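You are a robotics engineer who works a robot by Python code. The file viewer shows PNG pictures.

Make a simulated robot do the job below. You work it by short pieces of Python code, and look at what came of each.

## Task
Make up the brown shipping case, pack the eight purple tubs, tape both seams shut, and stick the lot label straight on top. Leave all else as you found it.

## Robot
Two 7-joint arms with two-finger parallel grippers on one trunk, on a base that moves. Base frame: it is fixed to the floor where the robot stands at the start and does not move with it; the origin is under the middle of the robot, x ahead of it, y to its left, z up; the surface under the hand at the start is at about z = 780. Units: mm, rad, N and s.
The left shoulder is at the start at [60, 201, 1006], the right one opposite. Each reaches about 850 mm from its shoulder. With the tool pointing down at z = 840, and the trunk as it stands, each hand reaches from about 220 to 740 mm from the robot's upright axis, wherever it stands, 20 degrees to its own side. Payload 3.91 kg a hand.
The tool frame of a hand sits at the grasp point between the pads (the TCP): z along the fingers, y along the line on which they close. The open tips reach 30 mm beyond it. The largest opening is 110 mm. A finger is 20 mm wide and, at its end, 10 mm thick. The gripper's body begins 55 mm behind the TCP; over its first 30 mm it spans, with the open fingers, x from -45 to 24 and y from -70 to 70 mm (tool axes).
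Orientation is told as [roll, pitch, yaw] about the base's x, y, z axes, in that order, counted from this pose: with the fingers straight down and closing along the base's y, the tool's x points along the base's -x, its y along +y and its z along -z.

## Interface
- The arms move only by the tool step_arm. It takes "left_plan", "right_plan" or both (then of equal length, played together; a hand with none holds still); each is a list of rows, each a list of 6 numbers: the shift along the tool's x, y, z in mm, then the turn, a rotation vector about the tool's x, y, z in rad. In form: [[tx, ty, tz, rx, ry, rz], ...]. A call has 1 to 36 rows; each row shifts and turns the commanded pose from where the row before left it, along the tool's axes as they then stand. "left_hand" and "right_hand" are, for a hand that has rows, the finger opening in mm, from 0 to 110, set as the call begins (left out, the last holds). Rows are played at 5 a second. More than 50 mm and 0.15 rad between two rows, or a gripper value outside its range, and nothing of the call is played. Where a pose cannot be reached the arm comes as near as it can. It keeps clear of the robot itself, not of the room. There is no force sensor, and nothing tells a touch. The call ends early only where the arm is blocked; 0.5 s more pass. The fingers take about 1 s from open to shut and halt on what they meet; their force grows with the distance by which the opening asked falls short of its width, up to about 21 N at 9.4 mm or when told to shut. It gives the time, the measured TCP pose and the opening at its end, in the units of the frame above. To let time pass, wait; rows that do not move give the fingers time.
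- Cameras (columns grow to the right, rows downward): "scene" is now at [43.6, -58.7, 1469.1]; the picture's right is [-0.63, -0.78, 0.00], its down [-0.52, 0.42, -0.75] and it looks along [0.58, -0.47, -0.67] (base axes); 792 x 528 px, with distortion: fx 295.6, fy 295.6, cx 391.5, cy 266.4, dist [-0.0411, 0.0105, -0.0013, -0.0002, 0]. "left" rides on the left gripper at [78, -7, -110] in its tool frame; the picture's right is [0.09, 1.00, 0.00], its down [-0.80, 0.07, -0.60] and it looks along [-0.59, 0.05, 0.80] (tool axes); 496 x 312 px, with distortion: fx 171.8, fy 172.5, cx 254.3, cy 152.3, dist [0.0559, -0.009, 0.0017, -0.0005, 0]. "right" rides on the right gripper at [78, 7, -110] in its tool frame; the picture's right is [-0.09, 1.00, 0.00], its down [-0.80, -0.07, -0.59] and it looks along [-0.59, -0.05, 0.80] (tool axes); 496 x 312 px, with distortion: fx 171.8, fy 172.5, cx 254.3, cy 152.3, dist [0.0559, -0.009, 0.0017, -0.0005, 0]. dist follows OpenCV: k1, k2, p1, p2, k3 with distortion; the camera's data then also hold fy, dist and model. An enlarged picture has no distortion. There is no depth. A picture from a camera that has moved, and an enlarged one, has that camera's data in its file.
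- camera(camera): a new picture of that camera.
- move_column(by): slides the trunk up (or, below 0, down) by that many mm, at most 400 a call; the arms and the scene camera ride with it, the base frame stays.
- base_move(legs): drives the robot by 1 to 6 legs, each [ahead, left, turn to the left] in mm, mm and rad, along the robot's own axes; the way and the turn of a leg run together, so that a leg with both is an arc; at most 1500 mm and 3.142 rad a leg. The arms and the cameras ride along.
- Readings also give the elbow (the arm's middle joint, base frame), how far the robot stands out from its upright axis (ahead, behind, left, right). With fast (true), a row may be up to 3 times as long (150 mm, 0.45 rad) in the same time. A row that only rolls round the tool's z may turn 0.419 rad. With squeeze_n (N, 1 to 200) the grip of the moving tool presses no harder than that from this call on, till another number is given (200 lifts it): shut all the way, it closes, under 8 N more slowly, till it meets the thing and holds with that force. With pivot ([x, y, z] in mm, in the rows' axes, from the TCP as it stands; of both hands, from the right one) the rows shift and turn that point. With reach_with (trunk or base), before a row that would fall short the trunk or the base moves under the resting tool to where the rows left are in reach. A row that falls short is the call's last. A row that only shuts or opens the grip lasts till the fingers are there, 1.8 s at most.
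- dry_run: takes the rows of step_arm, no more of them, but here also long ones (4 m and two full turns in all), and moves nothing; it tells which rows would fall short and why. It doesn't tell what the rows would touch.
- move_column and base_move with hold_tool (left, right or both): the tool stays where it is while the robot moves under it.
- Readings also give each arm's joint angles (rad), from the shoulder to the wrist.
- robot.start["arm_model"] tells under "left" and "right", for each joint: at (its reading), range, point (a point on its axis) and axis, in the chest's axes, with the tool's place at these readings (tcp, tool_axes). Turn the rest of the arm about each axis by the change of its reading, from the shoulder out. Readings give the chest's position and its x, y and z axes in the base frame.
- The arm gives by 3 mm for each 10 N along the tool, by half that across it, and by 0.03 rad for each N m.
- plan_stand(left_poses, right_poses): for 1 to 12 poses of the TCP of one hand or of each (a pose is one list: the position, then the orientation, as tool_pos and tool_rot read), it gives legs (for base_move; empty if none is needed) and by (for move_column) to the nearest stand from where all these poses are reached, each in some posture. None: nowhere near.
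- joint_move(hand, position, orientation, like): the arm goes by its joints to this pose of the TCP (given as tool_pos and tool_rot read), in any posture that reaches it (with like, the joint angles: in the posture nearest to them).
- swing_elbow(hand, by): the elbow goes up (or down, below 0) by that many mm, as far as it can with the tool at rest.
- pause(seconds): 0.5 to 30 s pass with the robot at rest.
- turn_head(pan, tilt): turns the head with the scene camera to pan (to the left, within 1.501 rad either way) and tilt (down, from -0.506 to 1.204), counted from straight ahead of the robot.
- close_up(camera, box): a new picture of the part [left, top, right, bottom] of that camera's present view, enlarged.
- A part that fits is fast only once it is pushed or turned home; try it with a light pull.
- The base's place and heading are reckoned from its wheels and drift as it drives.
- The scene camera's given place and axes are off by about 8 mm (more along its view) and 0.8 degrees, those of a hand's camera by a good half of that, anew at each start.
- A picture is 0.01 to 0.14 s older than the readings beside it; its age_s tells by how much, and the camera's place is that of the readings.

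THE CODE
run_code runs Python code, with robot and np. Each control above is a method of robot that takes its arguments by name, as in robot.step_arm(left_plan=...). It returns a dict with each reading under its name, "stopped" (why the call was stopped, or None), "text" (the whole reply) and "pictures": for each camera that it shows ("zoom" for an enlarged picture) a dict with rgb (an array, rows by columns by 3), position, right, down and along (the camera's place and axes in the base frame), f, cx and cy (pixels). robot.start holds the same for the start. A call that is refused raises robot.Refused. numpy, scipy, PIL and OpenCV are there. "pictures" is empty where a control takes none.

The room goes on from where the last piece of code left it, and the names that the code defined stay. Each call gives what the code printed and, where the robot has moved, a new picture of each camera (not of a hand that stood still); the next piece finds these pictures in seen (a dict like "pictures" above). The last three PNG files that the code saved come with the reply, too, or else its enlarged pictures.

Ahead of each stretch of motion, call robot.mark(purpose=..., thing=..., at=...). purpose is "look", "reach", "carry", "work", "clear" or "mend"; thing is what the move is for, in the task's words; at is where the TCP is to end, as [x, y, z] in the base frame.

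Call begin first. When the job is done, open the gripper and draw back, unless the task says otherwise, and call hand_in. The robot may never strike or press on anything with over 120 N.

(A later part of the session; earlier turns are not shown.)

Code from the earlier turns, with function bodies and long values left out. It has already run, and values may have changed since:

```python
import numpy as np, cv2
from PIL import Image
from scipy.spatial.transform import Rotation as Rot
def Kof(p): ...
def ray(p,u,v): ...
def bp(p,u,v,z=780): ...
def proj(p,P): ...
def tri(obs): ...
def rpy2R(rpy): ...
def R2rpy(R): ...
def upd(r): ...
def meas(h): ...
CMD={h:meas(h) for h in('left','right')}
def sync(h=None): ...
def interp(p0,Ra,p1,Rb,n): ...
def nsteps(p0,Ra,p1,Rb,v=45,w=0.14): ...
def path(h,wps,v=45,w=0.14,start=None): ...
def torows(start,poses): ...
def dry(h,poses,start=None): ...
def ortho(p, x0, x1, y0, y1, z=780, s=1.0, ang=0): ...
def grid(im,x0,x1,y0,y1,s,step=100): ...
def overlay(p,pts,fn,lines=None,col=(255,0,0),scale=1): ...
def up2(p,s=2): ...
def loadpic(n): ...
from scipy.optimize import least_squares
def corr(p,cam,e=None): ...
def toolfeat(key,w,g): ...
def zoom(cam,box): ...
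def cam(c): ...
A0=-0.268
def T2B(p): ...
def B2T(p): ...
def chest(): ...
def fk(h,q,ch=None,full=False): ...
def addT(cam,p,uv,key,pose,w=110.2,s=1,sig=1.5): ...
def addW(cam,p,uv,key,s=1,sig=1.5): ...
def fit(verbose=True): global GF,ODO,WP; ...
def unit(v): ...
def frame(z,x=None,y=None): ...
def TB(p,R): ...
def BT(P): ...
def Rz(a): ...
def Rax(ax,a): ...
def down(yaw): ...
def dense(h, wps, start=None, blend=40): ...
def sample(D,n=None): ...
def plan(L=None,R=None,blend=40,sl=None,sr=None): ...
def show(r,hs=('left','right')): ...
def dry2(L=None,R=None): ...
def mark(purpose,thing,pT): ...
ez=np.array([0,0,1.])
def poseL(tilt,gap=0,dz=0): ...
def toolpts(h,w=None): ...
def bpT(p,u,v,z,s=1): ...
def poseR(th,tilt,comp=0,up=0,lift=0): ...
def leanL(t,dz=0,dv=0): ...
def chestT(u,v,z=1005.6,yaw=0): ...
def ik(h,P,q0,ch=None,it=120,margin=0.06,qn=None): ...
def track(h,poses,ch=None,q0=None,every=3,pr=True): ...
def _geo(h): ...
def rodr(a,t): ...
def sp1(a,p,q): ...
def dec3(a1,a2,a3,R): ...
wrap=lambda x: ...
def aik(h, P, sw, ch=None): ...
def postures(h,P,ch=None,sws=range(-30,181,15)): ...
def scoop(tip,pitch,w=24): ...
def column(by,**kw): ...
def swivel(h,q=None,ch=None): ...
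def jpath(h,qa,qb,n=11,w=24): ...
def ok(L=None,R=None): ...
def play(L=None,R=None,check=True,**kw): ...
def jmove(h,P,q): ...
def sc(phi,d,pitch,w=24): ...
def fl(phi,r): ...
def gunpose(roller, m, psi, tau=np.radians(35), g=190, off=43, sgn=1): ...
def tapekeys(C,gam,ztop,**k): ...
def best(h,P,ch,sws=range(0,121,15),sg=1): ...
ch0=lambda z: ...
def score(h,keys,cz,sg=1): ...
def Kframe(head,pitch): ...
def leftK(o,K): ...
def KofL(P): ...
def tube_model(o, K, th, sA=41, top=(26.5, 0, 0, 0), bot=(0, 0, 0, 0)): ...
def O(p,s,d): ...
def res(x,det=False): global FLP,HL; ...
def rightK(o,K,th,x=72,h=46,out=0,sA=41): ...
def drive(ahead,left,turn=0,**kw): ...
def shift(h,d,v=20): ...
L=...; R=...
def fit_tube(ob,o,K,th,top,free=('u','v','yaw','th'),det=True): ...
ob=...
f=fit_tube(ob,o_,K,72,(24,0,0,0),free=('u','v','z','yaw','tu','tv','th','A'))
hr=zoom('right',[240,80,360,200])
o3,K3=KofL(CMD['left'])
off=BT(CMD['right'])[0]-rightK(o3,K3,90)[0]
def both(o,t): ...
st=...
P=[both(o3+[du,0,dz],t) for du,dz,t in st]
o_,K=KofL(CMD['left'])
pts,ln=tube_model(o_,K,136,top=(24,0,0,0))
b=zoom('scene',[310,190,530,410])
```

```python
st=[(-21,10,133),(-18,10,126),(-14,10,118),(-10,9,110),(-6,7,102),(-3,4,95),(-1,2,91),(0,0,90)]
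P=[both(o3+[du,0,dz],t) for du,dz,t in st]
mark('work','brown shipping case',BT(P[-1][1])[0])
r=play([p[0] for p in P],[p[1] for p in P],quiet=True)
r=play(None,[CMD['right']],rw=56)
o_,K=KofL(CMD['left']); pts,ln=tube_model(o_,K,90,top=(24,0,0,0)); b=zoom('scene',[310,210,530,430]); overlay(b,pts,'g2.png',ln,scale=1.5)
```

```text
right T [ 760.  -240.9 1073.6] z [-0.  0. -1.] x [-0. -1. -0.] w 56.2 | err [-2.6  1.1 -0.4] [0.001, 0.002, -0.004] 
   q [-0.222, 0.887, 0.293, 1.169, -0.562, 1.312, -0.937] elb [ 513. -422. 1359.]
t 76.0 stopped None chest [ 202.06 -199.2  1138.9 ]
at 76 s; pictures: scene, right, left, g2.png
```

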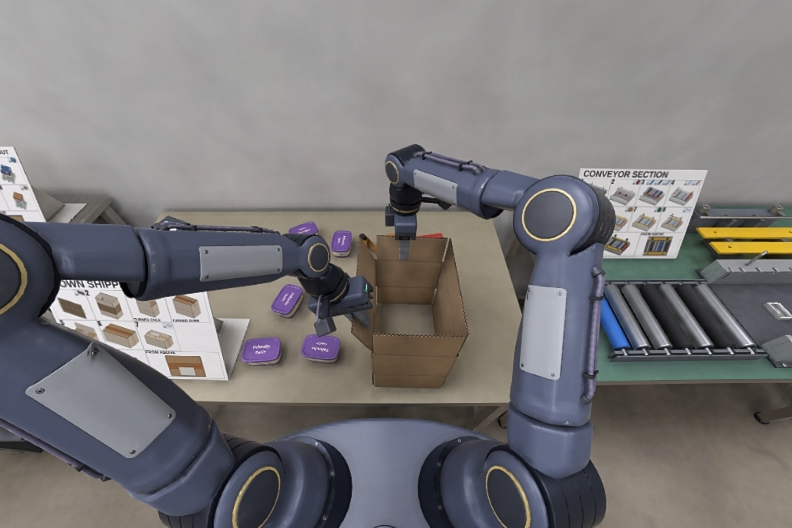

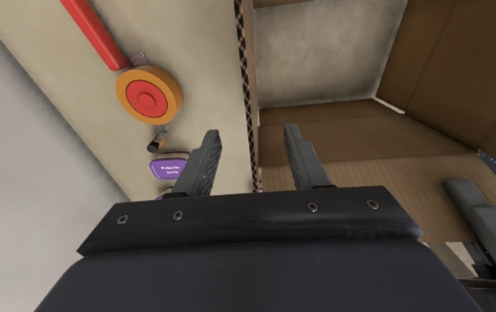

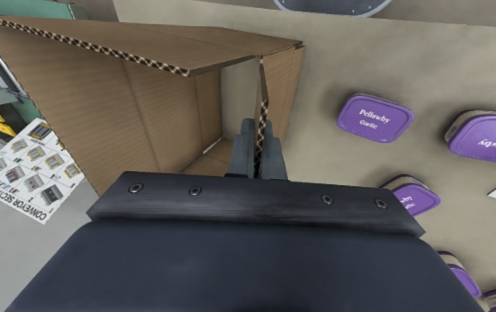

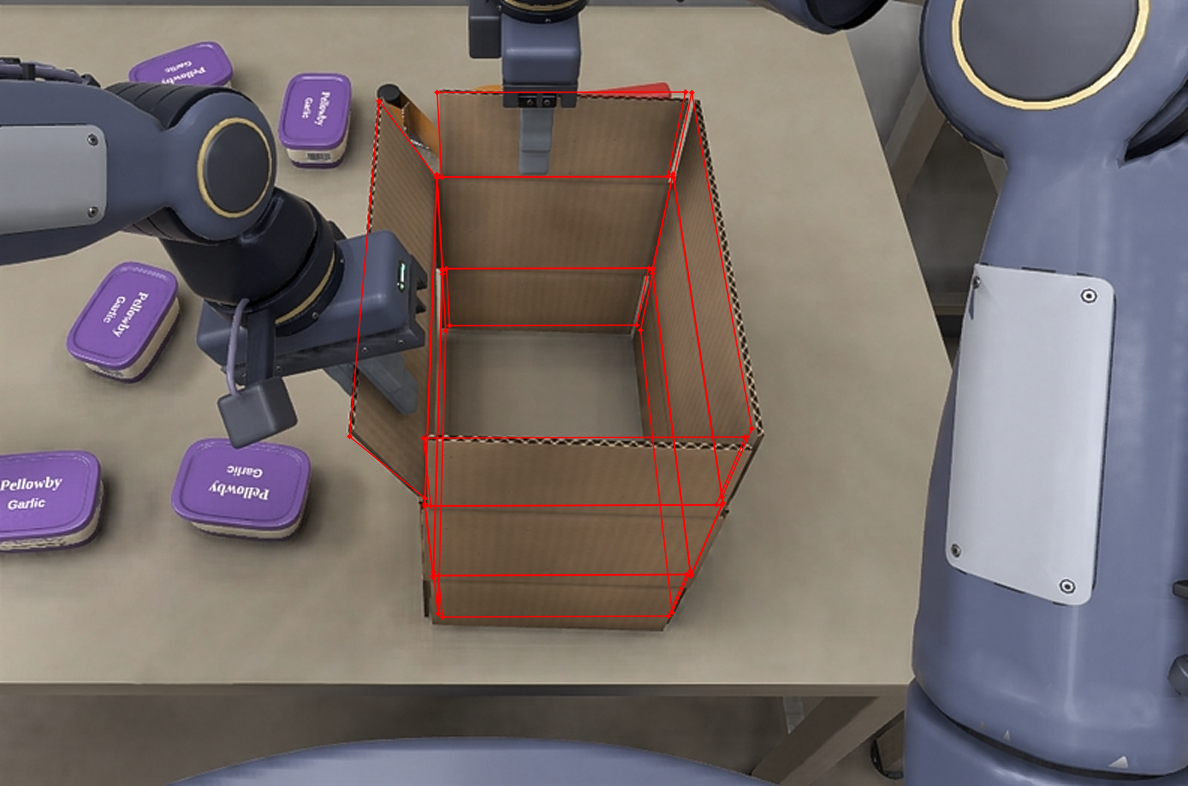

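```python
ob=O(b,1.5,{6:(379,101),7:(351,434),19:(441,92),18:(690,98),31:(698,101),30:(762,434),43:(751,447),42:(428,437),47:(664,629),46:(434,623)})
f=fit_tube(ob,o_,K,88,(24,0,0,0),free=('u','v','z','yaw','tu','tv','th','A')); print(f)
hl=zoom('left',[0,10,330,190]); pts,ln=tube_model(f[0],f[1],f[2],top=f[3]); overlay(hl,pts,'g1.png',ln,scale=2); print(B2T(pts[[10,11,34,35]]))
```

```text
[[0.7, -0.6], [-0.6, 0.4], [-0.0, -0.1], [0.1, 1.0], [-0.9, -0.6], [-1.3, 1.7], [1.6, -1.4], [0.3, -0.3], [-0.3, -0.1], [0.6, 0.4]]
{'u': -3.9, 'v': -0.8, 'z': 6.2, 'yaw': 0.0, 'tu': 1.6, 'tv': 0.9, 'th': 0.9, 'A': 1.1}
(array([ 538.1 , -169.87, 1004.18]), array([[ 1.  , -0.01, -0.  ],
       [ 0.  ,  0.03,  1.  ],
       [-0.01, -1.  ,  0.03]]), np.float64(88.94259098737359), (np.float64(25.110349489015366), 0, 0, 0))
[[ 751.32 -163.46  783.06]
 [ 497.35 -164.03  786.84]
 [ 494.35 -343.99  781.99]
 [ 748.32 -343.43  778.21]]
at 76 s; pictures: g1.png
```

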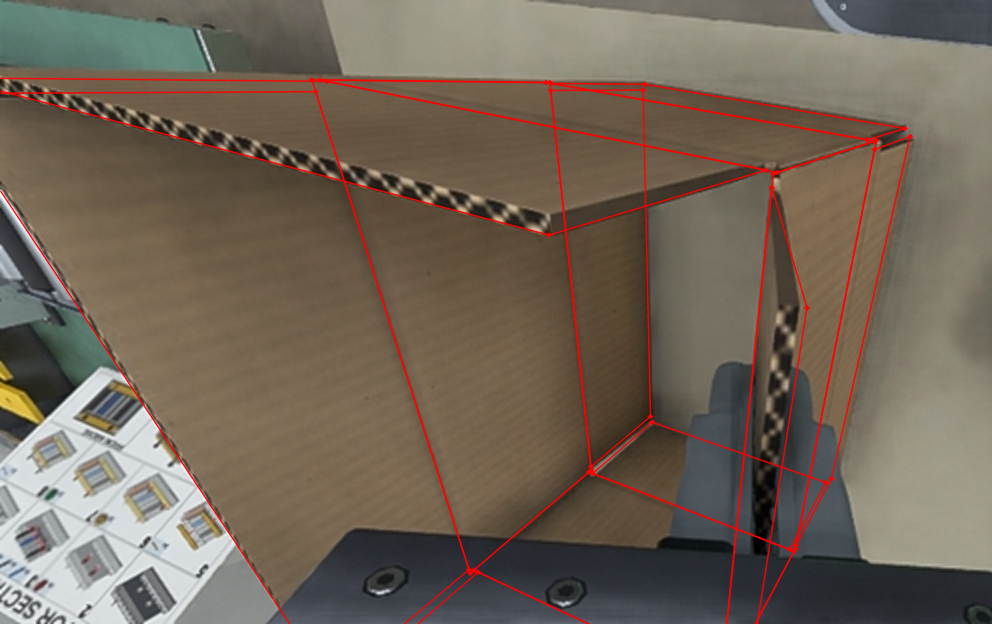

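```python
L,_=plan(L=[shift('left',[-2,5,-4.5],4)])
mark('clear','brown shipping case',[470,-255,1090])
r=play(L,quiet=True)
p,Q=BT(CMD['left'])
L,_=plan(L=[(p-Q[:,2]*62,Q,22),([478,-140,1135],down(0)@np.eye(3),35),([468,-254,1112],down(0),30),([470,-254,1087],down(0),20)],blend=25)
L=[CMD['left']]*3+L
_,R=plan(R=[shift('right',[-8,-8,14],6)])
r=play(L,R,lw=36)
b=zoom('scene',[310,210,530,430]); pts,ln=tube_model(np.array([536.5,-164,998]),Kframe(90,90),89,top=(25,0,0,0)); overlay(b,pts,'g2.png',ln,scale=1.5)
```

```text
left T [ 468.7 -252.5 1086.7] z [-0.  0. -1.] x [-1.  0.  0.] w 36.1 | err [-1.3  1.5 -0.3] [0.0, 0.003, -0.005] 
   q [-0.712, 0.511, 0.298, 1.962, -0.389, 1.028, 1.251] elb [ 383.    1. 1453.]
right T [ 750.  -249.2 1087.5] z [-0.  0. -1.] x [-0. -1. -0.] w 56.2 | err [-4.7  0.9 -0.5] [0.001, 0.002, -0.004] 
   q [-0.197, 0.843, 0.332, 1.206, -0.578, 1.332, -0.927] elb [ 505. -430. 1367.]
t 80.0 stopped None chest [ 201.   -198.36 1140.  ]
at 80 s; pictures: scene, right, left, g2.png
```

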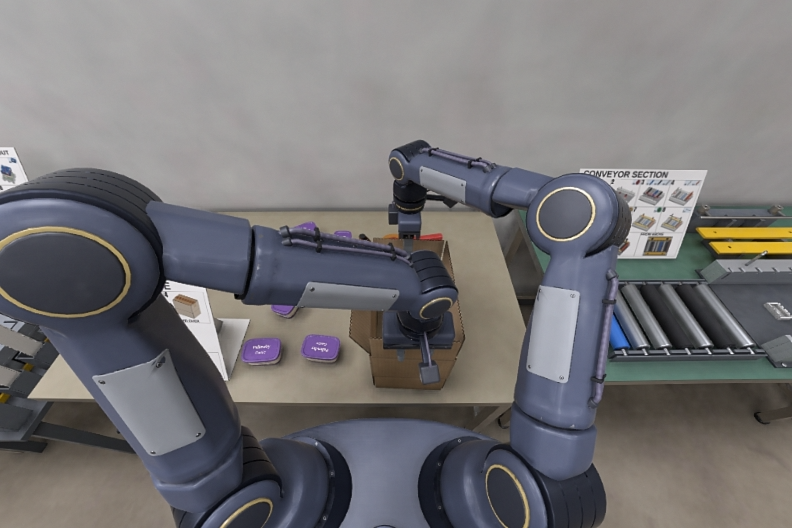

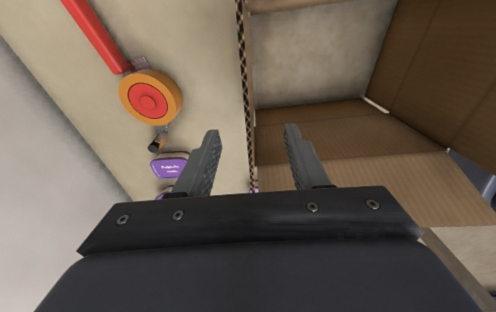

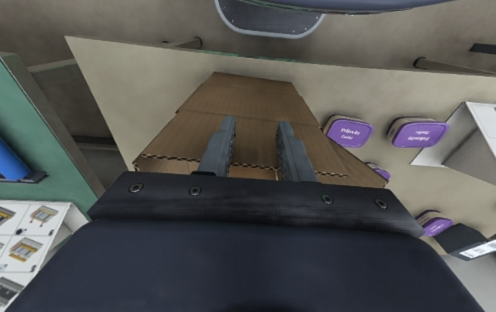

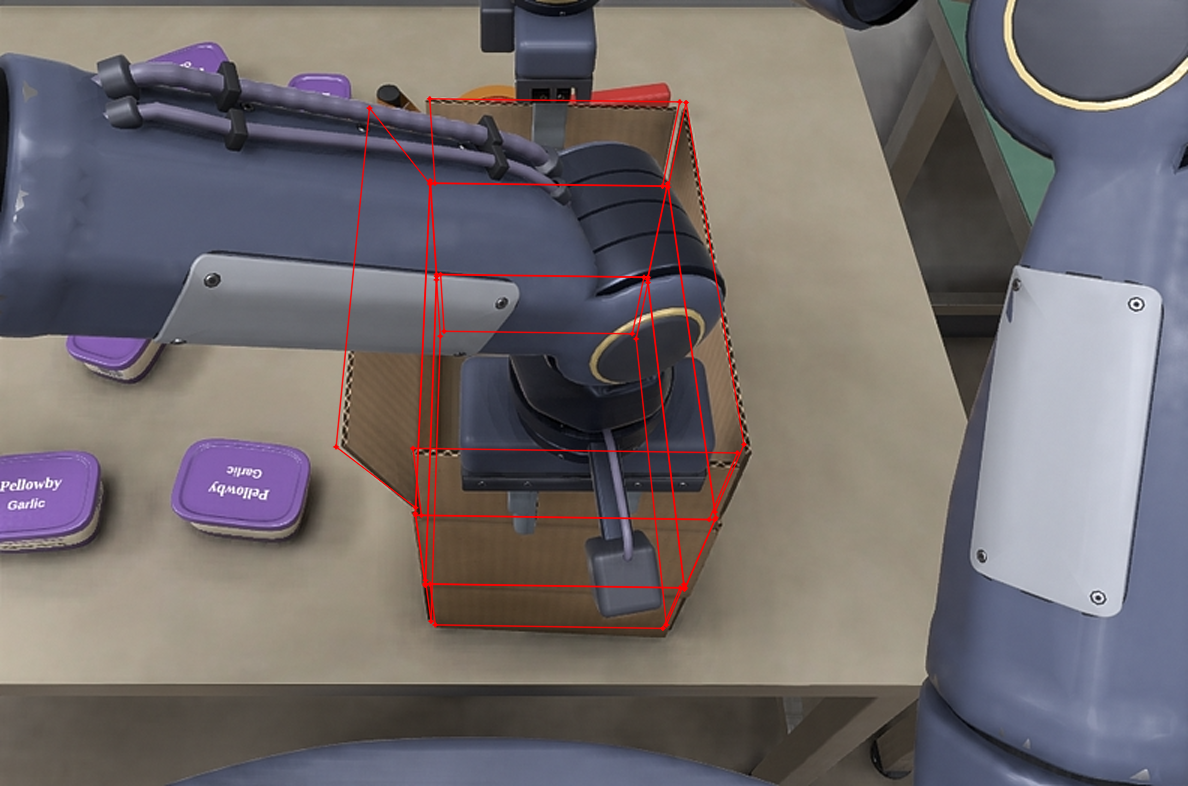

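```python
CMD['right']=(CMD['right'][0]+T2B([-2.8,1.5,-0.4]),CMD['right'][1]); CMD['left']=(CMD['left'][0]+T2B([-1,1.2,0]),CMD['left'][1])
def pushtip(hinge,inw,phi,r,Rt,lead,trail,th=1.5):
    # TCP pose so that the fingertip (edges lead/trail, tool coords) rests on a flap folded by phi from upright
    phi=np.radians(phi); inw=np.array(inw,float); d=inw*np.sin(phi)+ez*np.cos(phi); n=-inw*np.cos(phi)+ez*np.sin(phi)
    a,b=Rt@np.array(lead,float),Rt@np.array(trail,float)
    c,rr=(a,r) if a@n<=b@n else (b,r-np.linalg.norm(a-b))
    return np.array(hinge,float)+d*rr+n*th-c,Rt
eu=np.array([1.,0,0]); ev=np.array([0,1.,0])
RLm=Rax(ev,-0.09)@down(0); RRm=Rax(ev,0.09)@down(np.pi/2); print(RLm[:,2],RRm[:,2],RRm[:,1])
def minors(phi,r=64,un=492,uf=753,vn=-254,vf=-243,zh=995):
    return pushtip([un,vn,zh],eu,phi,r,RLm,[-10,0,30],[10,0,30]),pushtip([uf,vf,zh],-eu,phi,r,RRm,[0,-14,30],[0,-22,30])
P=[minors(p) for p in(-8,-2,6,16,28,40,52,64,75,84,91)]
print([np.round(p[0][0]).tolist() for p in P],[np.round(p[1][0]).tolist() for p in P])
mark('work','short bottom flaps of the brown shipping case',P[-1][1][0])
r=play([TB(*p[0]) for p in P],[TB(*p[1]) for p in P],rw=28)
b=zoom('scene',[330,220,500,400])
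```

```text
[ 0.09  0.   -1.  ] [-0.09  0.   -1.  ] [-1.    0.    0.09]
[[469.0, -254.0, 1087.0], [476.0, -254.0, 1088.0], [485.0, -254.0, 1088.0], [496.0, -254.0, 1086.0], [508.0, -254.0, 1081.0], [519.0, -254.0, 1074.0], [529.0, -254.0, 1065.0], [536.0, -254.0, 1053.0], [541.0, -254.0, 1042.0], [543.0, -254.0, 1032.0], [543.0, -254.0, 1027.0]] [[752.0, -243.0, 1089.0], [745.0, -243.0, 1090.0], [737.0, -243.0, 1090.0], [726.0, -243.0, 1088.0], [713.0, -243.0, 1083.0], [702.0, -243.0, 1076.0], [692.0, -243.0, 1067.0], [685.0, -243.0, 1056.0], [680.0, -243.0, 1044.0], [678.0, -243.0, 1034.0], [678.0, -243.0, 1027.0]]
left T [ 544.8 -255.6 1031.3] z [ 0.09  0.   -1.  ] x [-1.   -0.   -0.09] w 36.1 | err [ 1.6 -1.6  4.8] [0.002, -0.005, 0.001] 
   q [-0.67, 0.684, 0.173, 1.89, -0.567, 0.857, 1.237] elb [ 428.  -31. 1432.]
right T [ 676.4 -243.4 1030.8] z [-0.09  0.   -1.  ] x [-0. -1. -0.] w 27.4 | err [-1.4 -0.4  3.4] [0.003, 0.003, -0.003] 
   q [-0.178, 0.798, 0.325, 1.52, -0.552, 1.162, -0.813] elb [ 498. -442. 1378.]
t 82.7 stopped None chest [ 200.59 -198.36 1140.  ]
at 83 s; pictures: scene, right, left, 165_zoom.png
```

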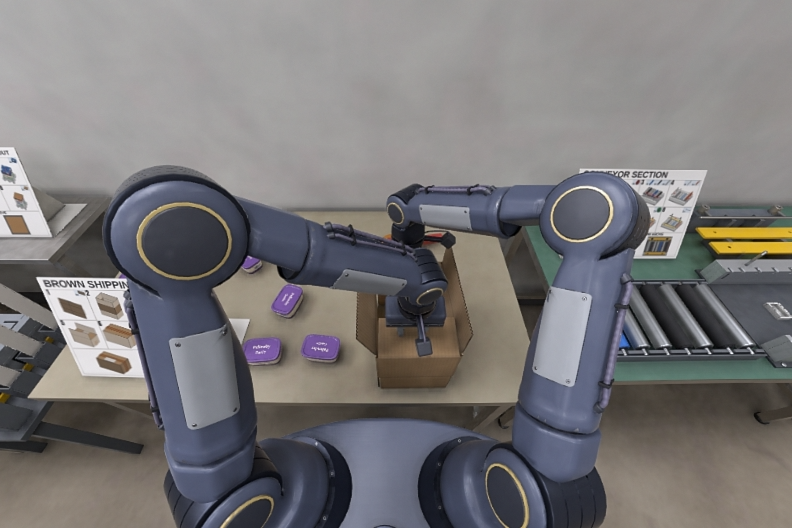

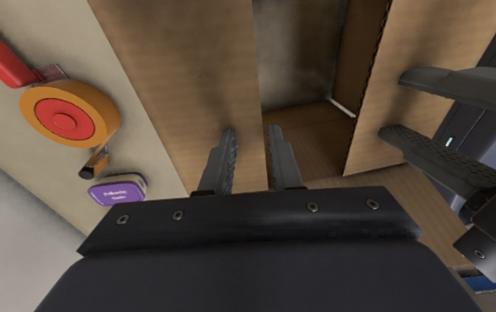

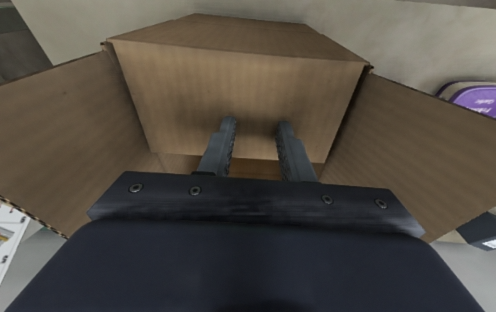

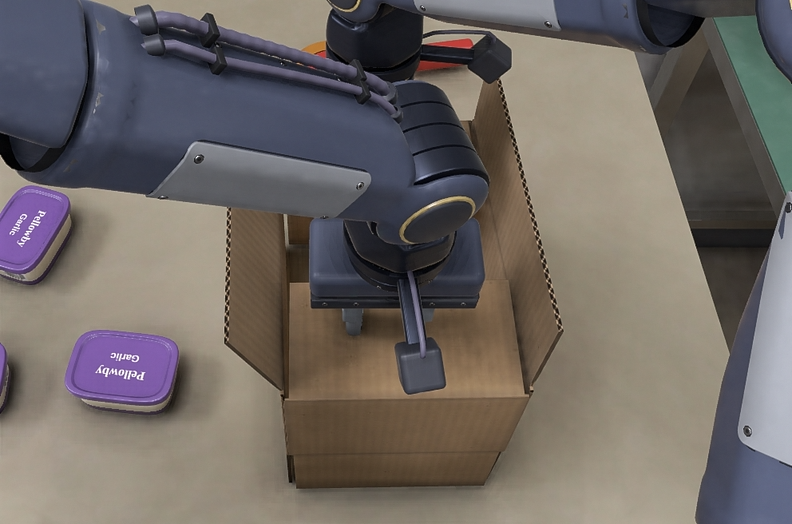

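```python
h1=zoom('left',[85,20,215,175]); h2=zoom('left',[280,45,400,185]); h3=zoom('right',[160,110,400,200])
Image.fromarray(np.hstack([up2(h1),up2(h2)])).save('g1.png'); Image.fromarray(up2(h3)).save('g2.png')
```

```text
at 83 s; pictures: g1.png, g2.png
```

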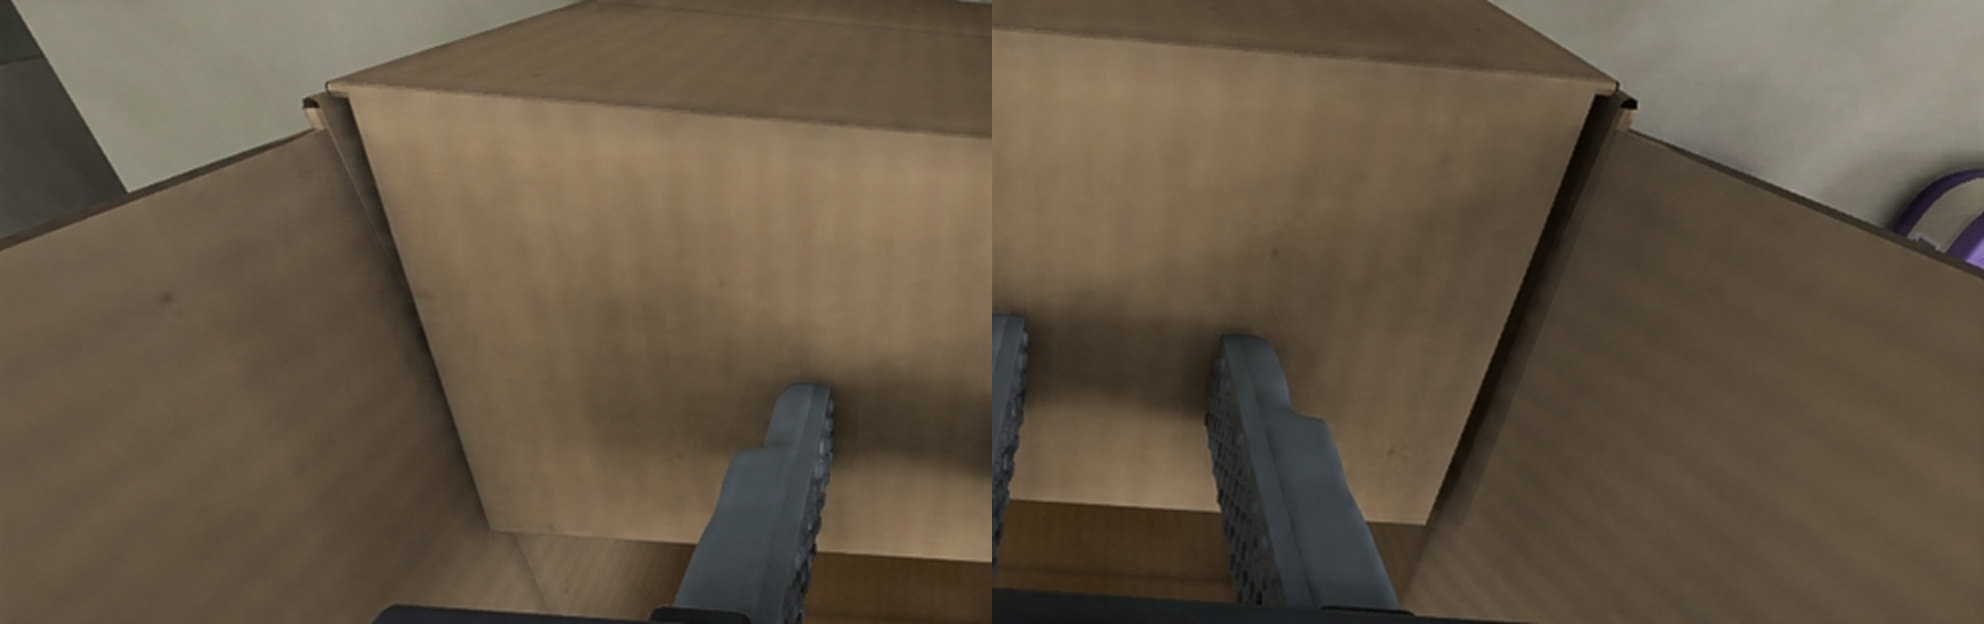

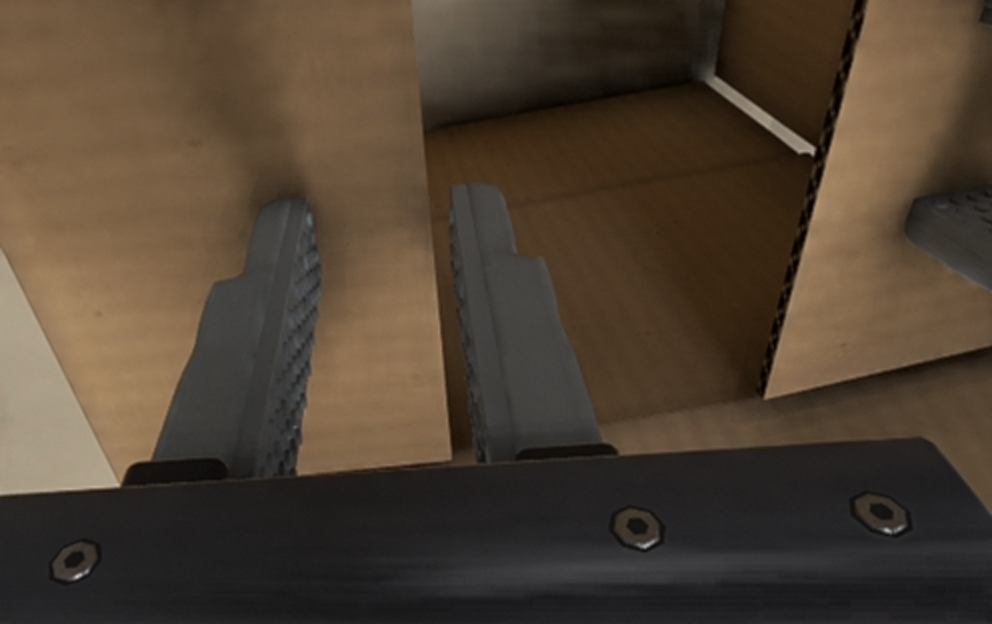

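```python
P=[minors(p,vn=-254+k,vf=-243-k) for p,k in((93,1.5),(96,3),(99,4))]
r=play([TB(*p[0]) for p in P],[TB(*p[1]) for p in P])
h1=zoom('left',[85,20,215,175]); h2=zoom('left',[280,45,400,185]); h3=zoom('right',[160,110,400,200])
Image.fromarray(np.hstack([up2(h1),up2(h2)])).save('g1.png'); Image.fromarray(up2(h3)).save('g2.png')
```

```text
left T [ 544.3 -252.7 1024. ] z [ 0.09 -0.   -1.  ] x [-1.    0.   -0.09] w 36.0 | err [ 1.4 -2.7  3.6] [-0.0, -0.001, -0.004] 
   q [-0.665, 0.693, 0.168, 1.908, -0.574, 0.831, 1.236] elb [ 431.  -33. 1432.]
right T [ 677.3 -245.7 1021.8] z [-0.09  0.01 -1.  ] x [ 0.   -1.   -0.01] w 27.8 | err [-0.9  1.3  2.2] [0.01, 0.003, 0.0] 
   q [-0.169, 0.806, 0.321, 1.531, -0.555, 1.141, -0.819] elb [ 499. -440. 1372.]
t 83.7 stopped None chest [ 200.71 -198.43 1140.  ]
at 84 s; pictures: scene, right, left, g1.png, g2.png
```

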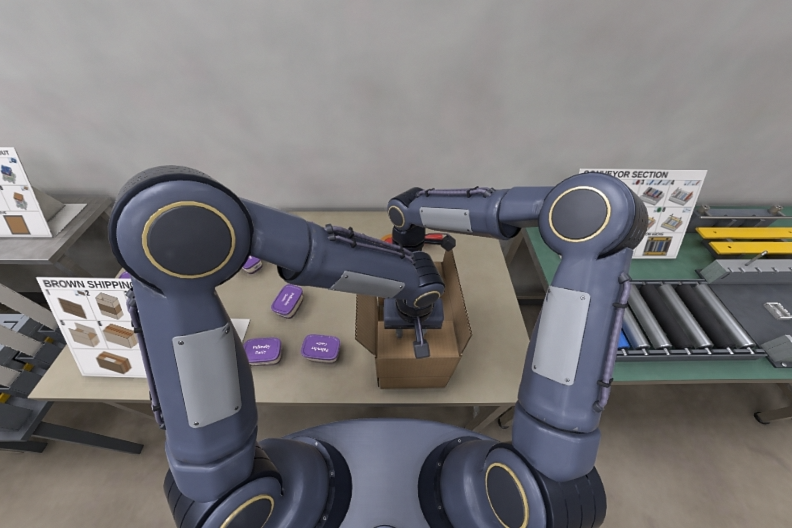

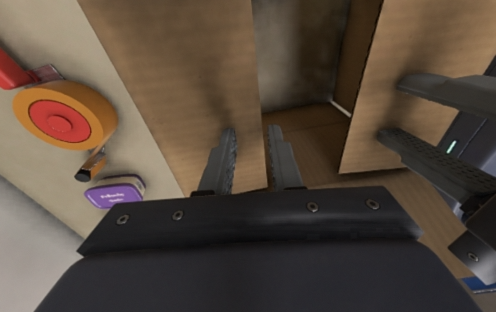

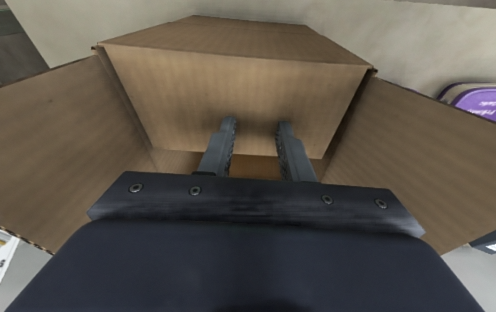

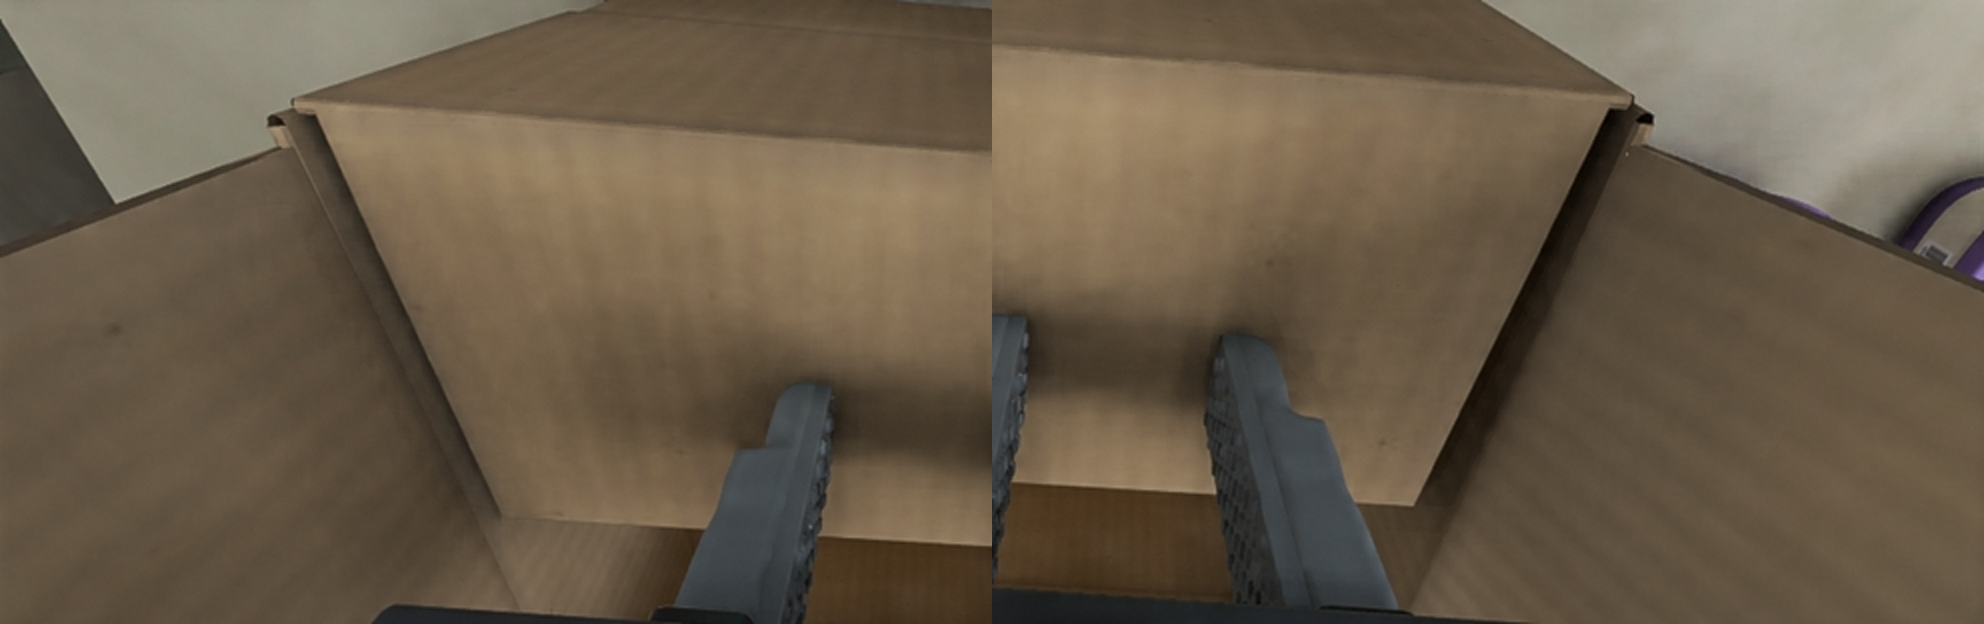

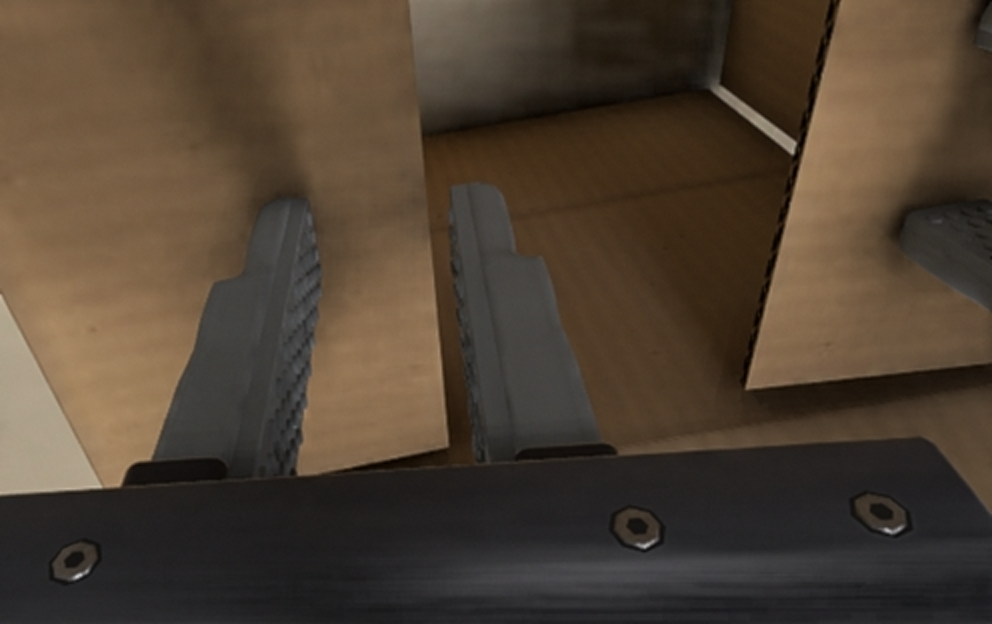

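```python
P=[minors(p,vn=-251,vf=-246) for p in(105,112,119,125,128,128)]
r=play([TB(*p[0]) for p in P],[TB(*p[1]) for p in P])
h0=cam('right'); Image.fromarray(up2(h0)).save('g1.png')
pl,Ql=P[-1][0]; pr,Qr=P[-1][1]
L,R=plan(L=[(pl+[6,0,30],Ql,20),(pl+[4,0,75],Ql,30)],R=[(pr+[-6,0,30],Qr,20),(pr+[-4,0,75],Qr,30)])
mark('clear','short bottom flaps of the brown shipping case',pr+[-4,0,75])
r=play(L,R)
b=zoom('scene',[330,220,500,400]); Image.fromarray(b['rgb']).save('g2.png')
h1=cam('right'); Image.fromarray(up2(h1)).save('g3.png')
```

```text
left T [ 536.3 -251.  1000.5] z [ 0.09 -0.   -1.  ] x [-1.   -0.   -0.09] w 36.3 | err [ 1.5 -0.   0.6] [-0.004, -0.004, 0.001] 
   q [-0.682, 0.728, 0.14, 1.944, -0.606, 0.759, 1.283] elb [ 433.  -43. 1425.]
right T [ 685.5 -244.3  995.2] z [-0.1   0.01 -0.99] x [ 0.   -1.   -0.01] w 27.2 | err [-3.3  1.7  1.6] [0.008, 0.01, 0.0] 
   q [-0.159, 0.869, 0.302, 1.508, -0.576, 1.101, -0.824] elb [ 513. -435. 1359.]
t 85.3 stopped None chest [ 201.05 -198.55 1140.  ]
left T [ 539.7 -250.7 1075.9] z [ 0.09  0.   -1.  ] x [-1.    0.   -0.09] w 36.3 | err [0.8 0.3 1. ] [0.002, 0.004, -0.005] 
   q [-0.651, 0.588, 0.237, 1.857, -0.513, 0.993, 1.19] elb [ 408.   -9. 1441.]
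right T [ 684.6 -246.8 1068.2] z [-0.1   0.01 -1.  ] x [-0.   -1.   -0.01] w 27.9 | err [-0.1 -0.8 -0.4] [0.006, 0.006, -0.001] 
   q [-0.188, 0.754, 0.34, 1.45, -0.517, 1.269, -0.85] elb [ 486. -442. 1387.]
t 86.7 stopped None chest [ 201.66 -198.49 1138.8 ]
at 87 s; pictures: scene, right, left, g1.png, g2.png, g3.png
```

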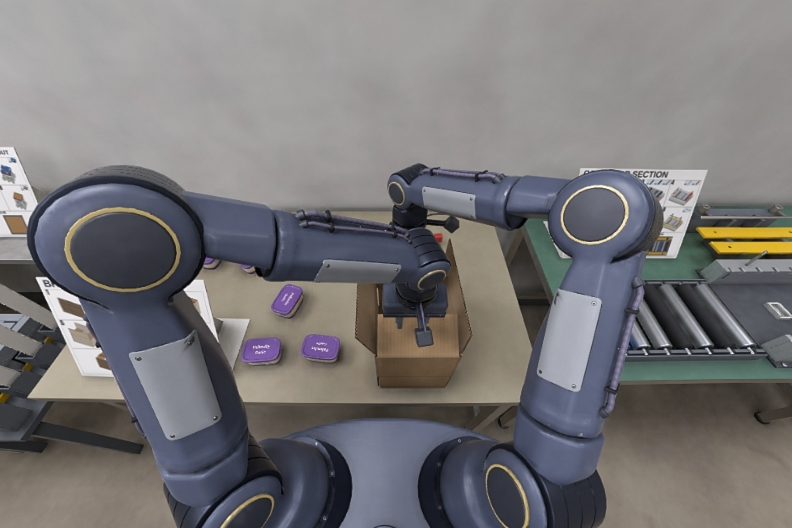

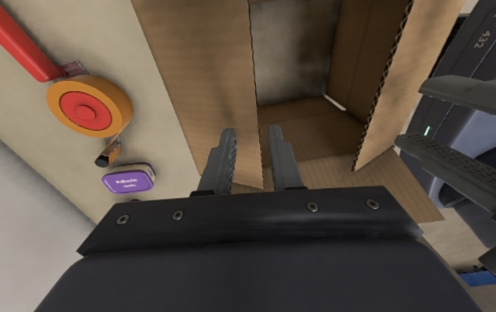

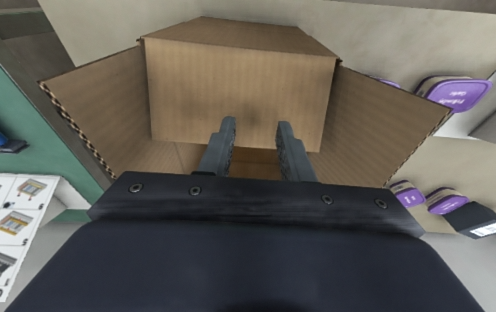

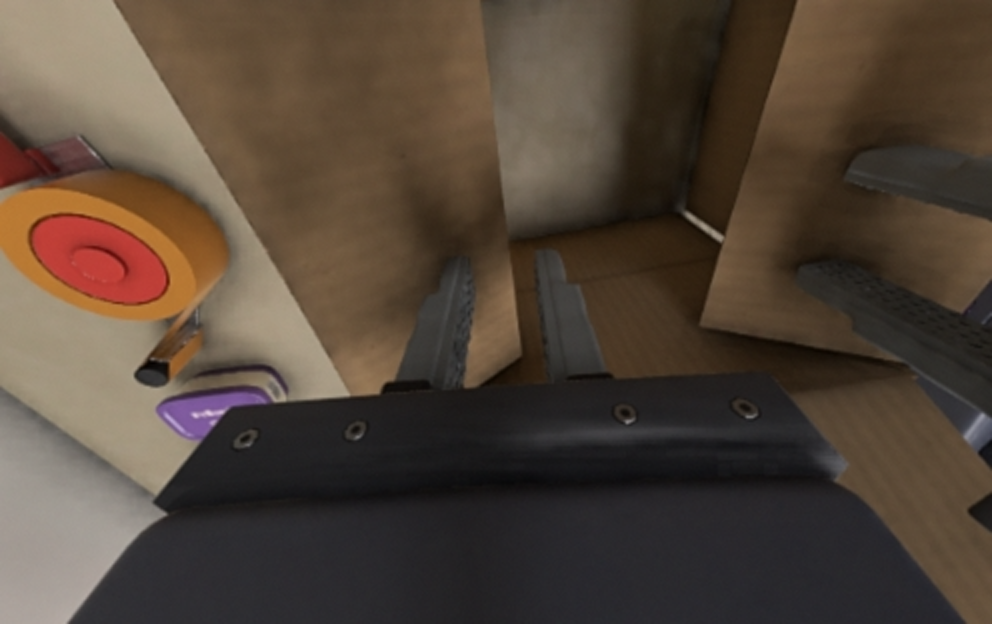

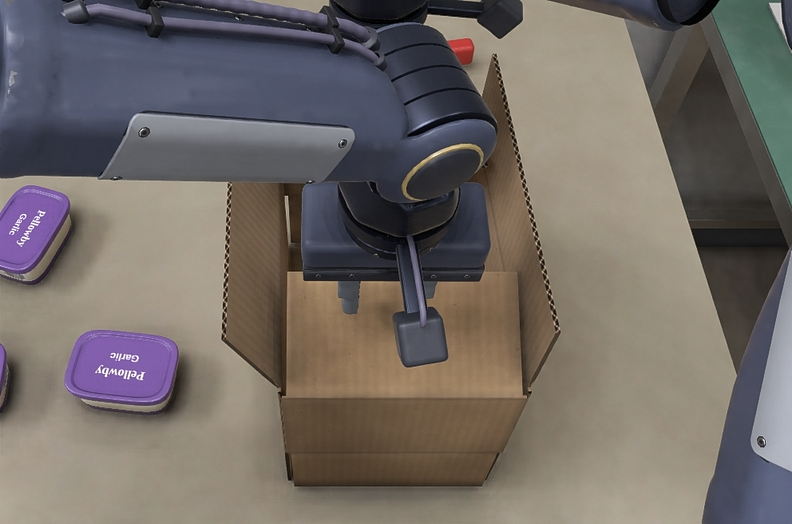

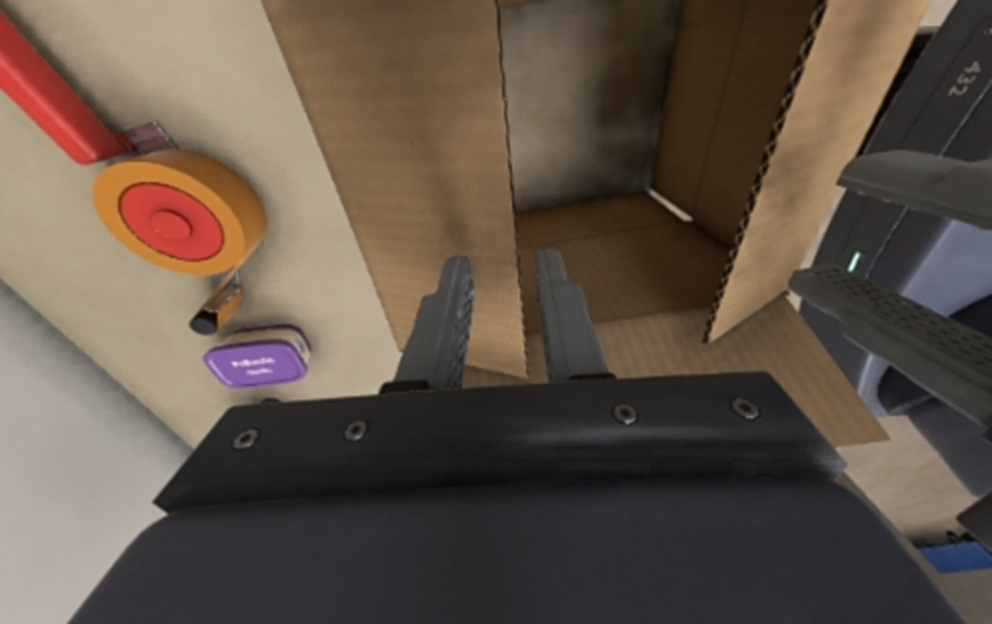

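```python
o4=np.array([533.,-164,998]); K4=Kframe(90,90)
ob=O(b,1,{42:(287,271),43:(517,271),7:(222,336),30:(560,331),31:(494,54),47:(482,485),46:(295,485),36:(527,397),37:(282,398)})+O(h1,2,{42:(708,341),19:(528,377)})
f=fit_tube(ob,o4,K4,88,(25,-75,10,-75),free=('u','v','yaw','th','A','B','C','D')); print(f)
pts,ln=tube_model(f[0],f[1],f[2],top=f[3]); overlay(b,pts,'g1.png',ln,scale=1.5); overlay(h1,pts,'g2.png',ln,scale=2)
ob=O(h0,2,{42:(701,324),19:(521,357)}); print(fit_tube(ob,f[0],f[1],f[2],(25,-125,10,-125),free=('B','D'))[3])
```

```text
[[0.8, -0.6], [0.1, -0.7], [0.2, 5.5], [-0.3, 3.0], [0.4, -0.3], [-0.6, 0.2], [-0.5, 0.5], [0.8, -1.1], [-0.1, -1.8], [-0.9, 3.9], [4.2, 0.3]]
{'u': 0.3, 'v': -11.4, 'yaw': 2.3, 'th': -0.3, 'A': -2.0, 'B': 8.6, 'C': -7.5, 'D': 11.9}
(array([ 533.34, -175.4 ,  998.  ]), array([[ 1.  , -0.  , -0.04],
       [ 0.04,  0.  ,  1.  ],
       [ 0.  , -1.  ,  0.  ]]), np.float64(87.66265985515346), (np.float64(23.035314733579177), np.float64(-66.37614852913319), np.float64(2.4515811788799944), np.float64(-63.10656299665287)))
[[-0.9, -0.1], [-1.0, 2.3]]
{'B': 0.1, 'D': -0.5}
(25, np.float64(-124.8937976645708), 10, np.float64(-125.51590016666815))
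at 87 s; pictures: g1.png, g2.png
```

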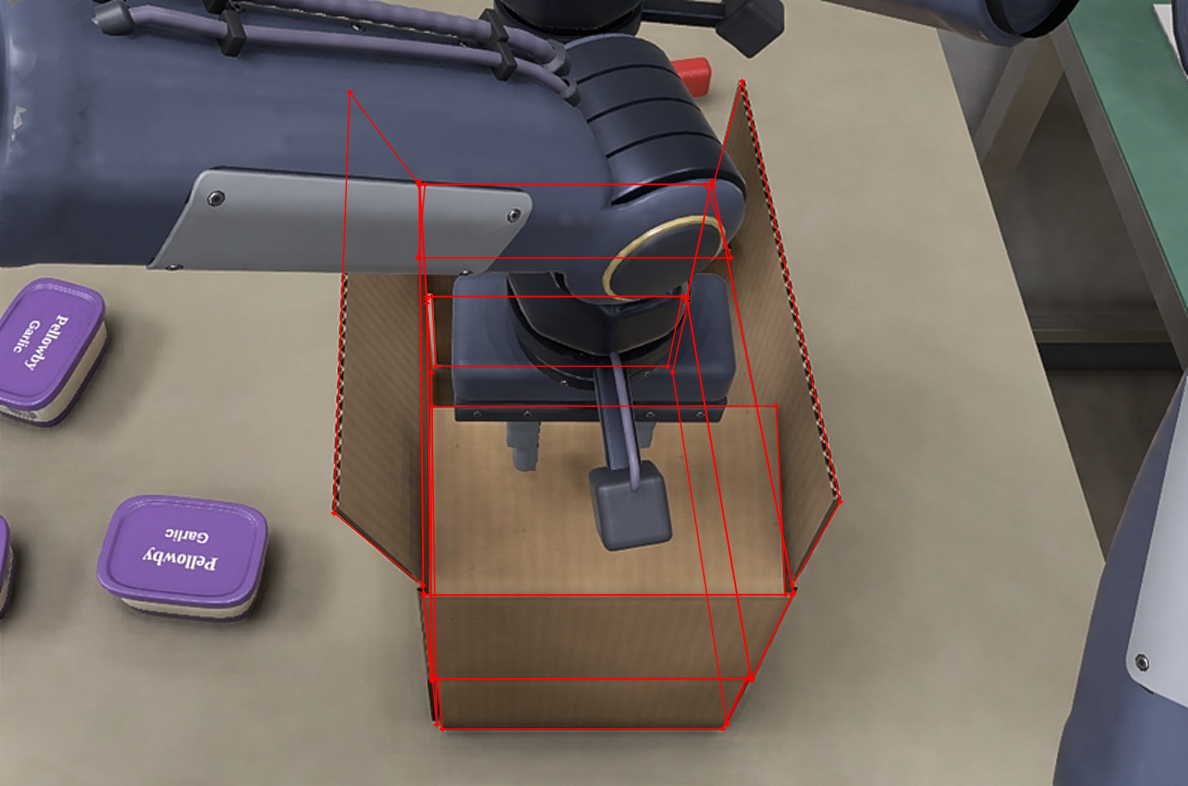

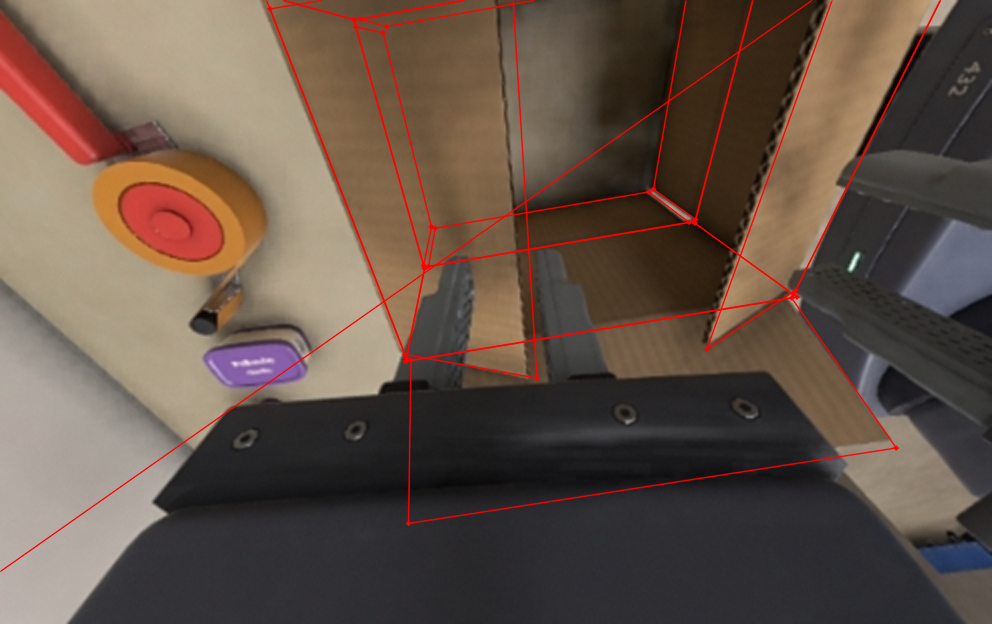

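```python
CC=np.array([622.7,-261.8]); yawc=np.radians(2.3)
lu=np.array([np.cos(yawc),np.sin(yawc),0]); lv=np.array([-np.sin(yawc),np.cos(yawc),0])
ZTOP=998.
RA=Rax(lu,-np.radians(28))@down(-np.pi/2+yawc); print(RA[:,2],RA[:,0])
def majA(phi,r=72): return pushtip(np.r_[CC,ZTOP]+lv*90,-lv,phi,r,RA,[-10,0,30],[10,0,30])
pa,_=majA(-33)
Rh=down(np.pi/2); ph=np.r_[CC,0]+[-1.5,-38,995+30]
L,_=plan(L=[([545,-240,1140],RLm,35),(pa+[0,12,45],RA,45),(pa,RA,20)],blend=40)
_,R=plan(R=[([680,-270,1100],Rh,14),(ph+[0,0,62],Rh,16),(ph,Rh,14)],blend=20)
print(len(L),len(R))
mark('work','short bottom flaps of the brown shipping case',ph)
r=play(L,R,lw=60,rw=110)
b=zoom('scene',[330,220,500,400])
```

```text
[ 0.02 -0.47 -0.88] [-0.04  0.88 -0.47]
15 11
left T [ 617.4 -108.4 1079.6] z [ 0.01 -0.47 -0.88] x [-0.03  0.88 -0.47] w 60.0 | err [0.9 0.2 0.2] [0.001, 0.004, -0.004] 
   q [0.267, 0.417, 0.531, 1.918, -0.105, 0.815, -1.248] elb [ 390.  143. 1415.]
right T [ 619.4 -300.3 1025.5] z [-0.    0.01 -1.  ] x [-0.   -1.   -0.01] w 109.8 | err [-1.8 -0.5  0.5] [0.007, 0.001, -0.001] 
   q [-0.103, 0.565, 0.297, 1.883, -0.604, 0.939, -0.787] elb [ 439. -478. 1414.]
t 90.3 stopped None chest [ 200.61 -198.05 1139.4 ]
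at 90 s; pictures: scene, right, left, 186_zoom.png
```

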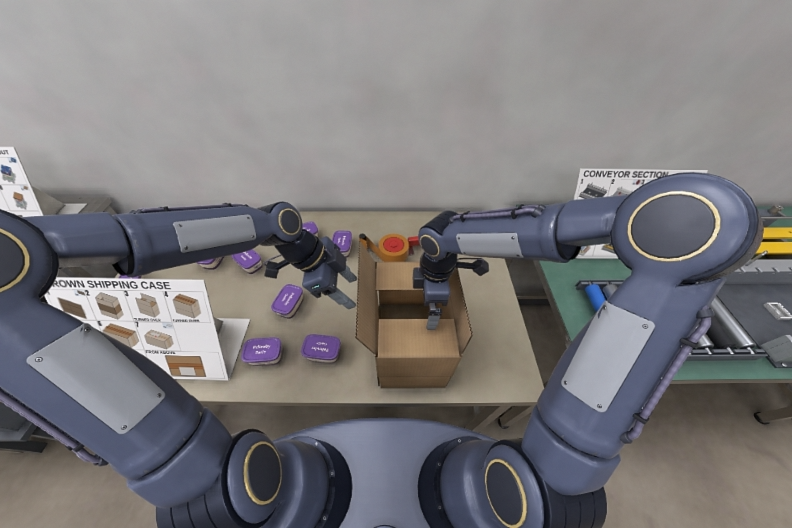

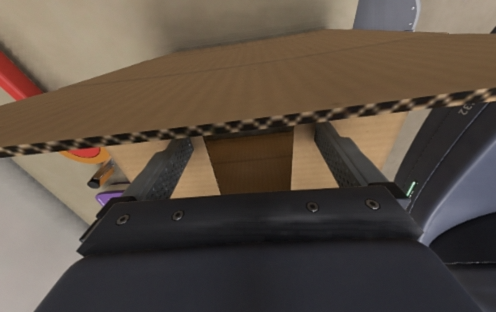

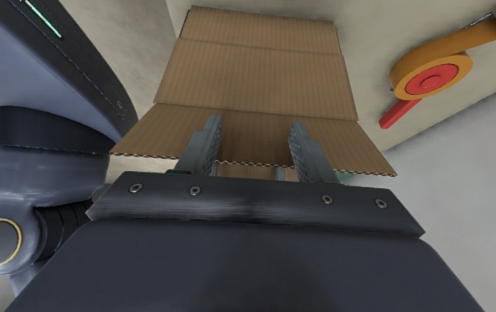

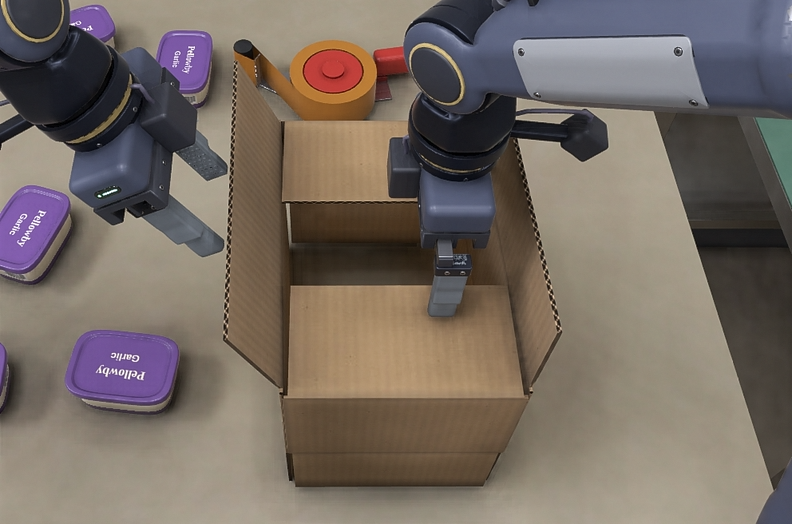

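```python
P=[majA(p) for p in(-26,-16,-4,10,24,38,52,64,75,83,88,90)]
mark('work','long bottom flaps of the brown shipping case',P[-1][0])
r=play([TB(*p) for p in P]); show(r,['right'])
b=zoom('scene',[330,220,500,400])
```

```text
left T [ 621.8 -220.2 1036.6] z [ 0.02 -0.47 -0.88] x [-0.03  0.88 -0.47] w 60.0 | err [ 0.8 -1.6  5.9] [-0.005, -0.001, -0.007] 
   q [-0.049, 0.661, 0.442, 1.868, -0.25, 0.6, -0.942] elb [ 467.   86. 1396.]
t 93.0 stopped None chest [ 200.2  -198.47 1139.4 ]
right T [ 619.  -300.2 1025.5] z [-0.    0.01 -1.  ] x [-0. -1. -0.] w 109.9 | err [-2.2 -0.4  0.5] [0.005, 0.005, -0.002] 
   q [-0.105, 0.569, 0.297, 1.878, -0.602, 0.946, -0.785] elb [ 440. -480. 1414.]
t 93.0 stopped None chest [ 200.2  -198.47 1139.4 ]
at 93 s; pictures: scene, left, 190_zoom.png
```

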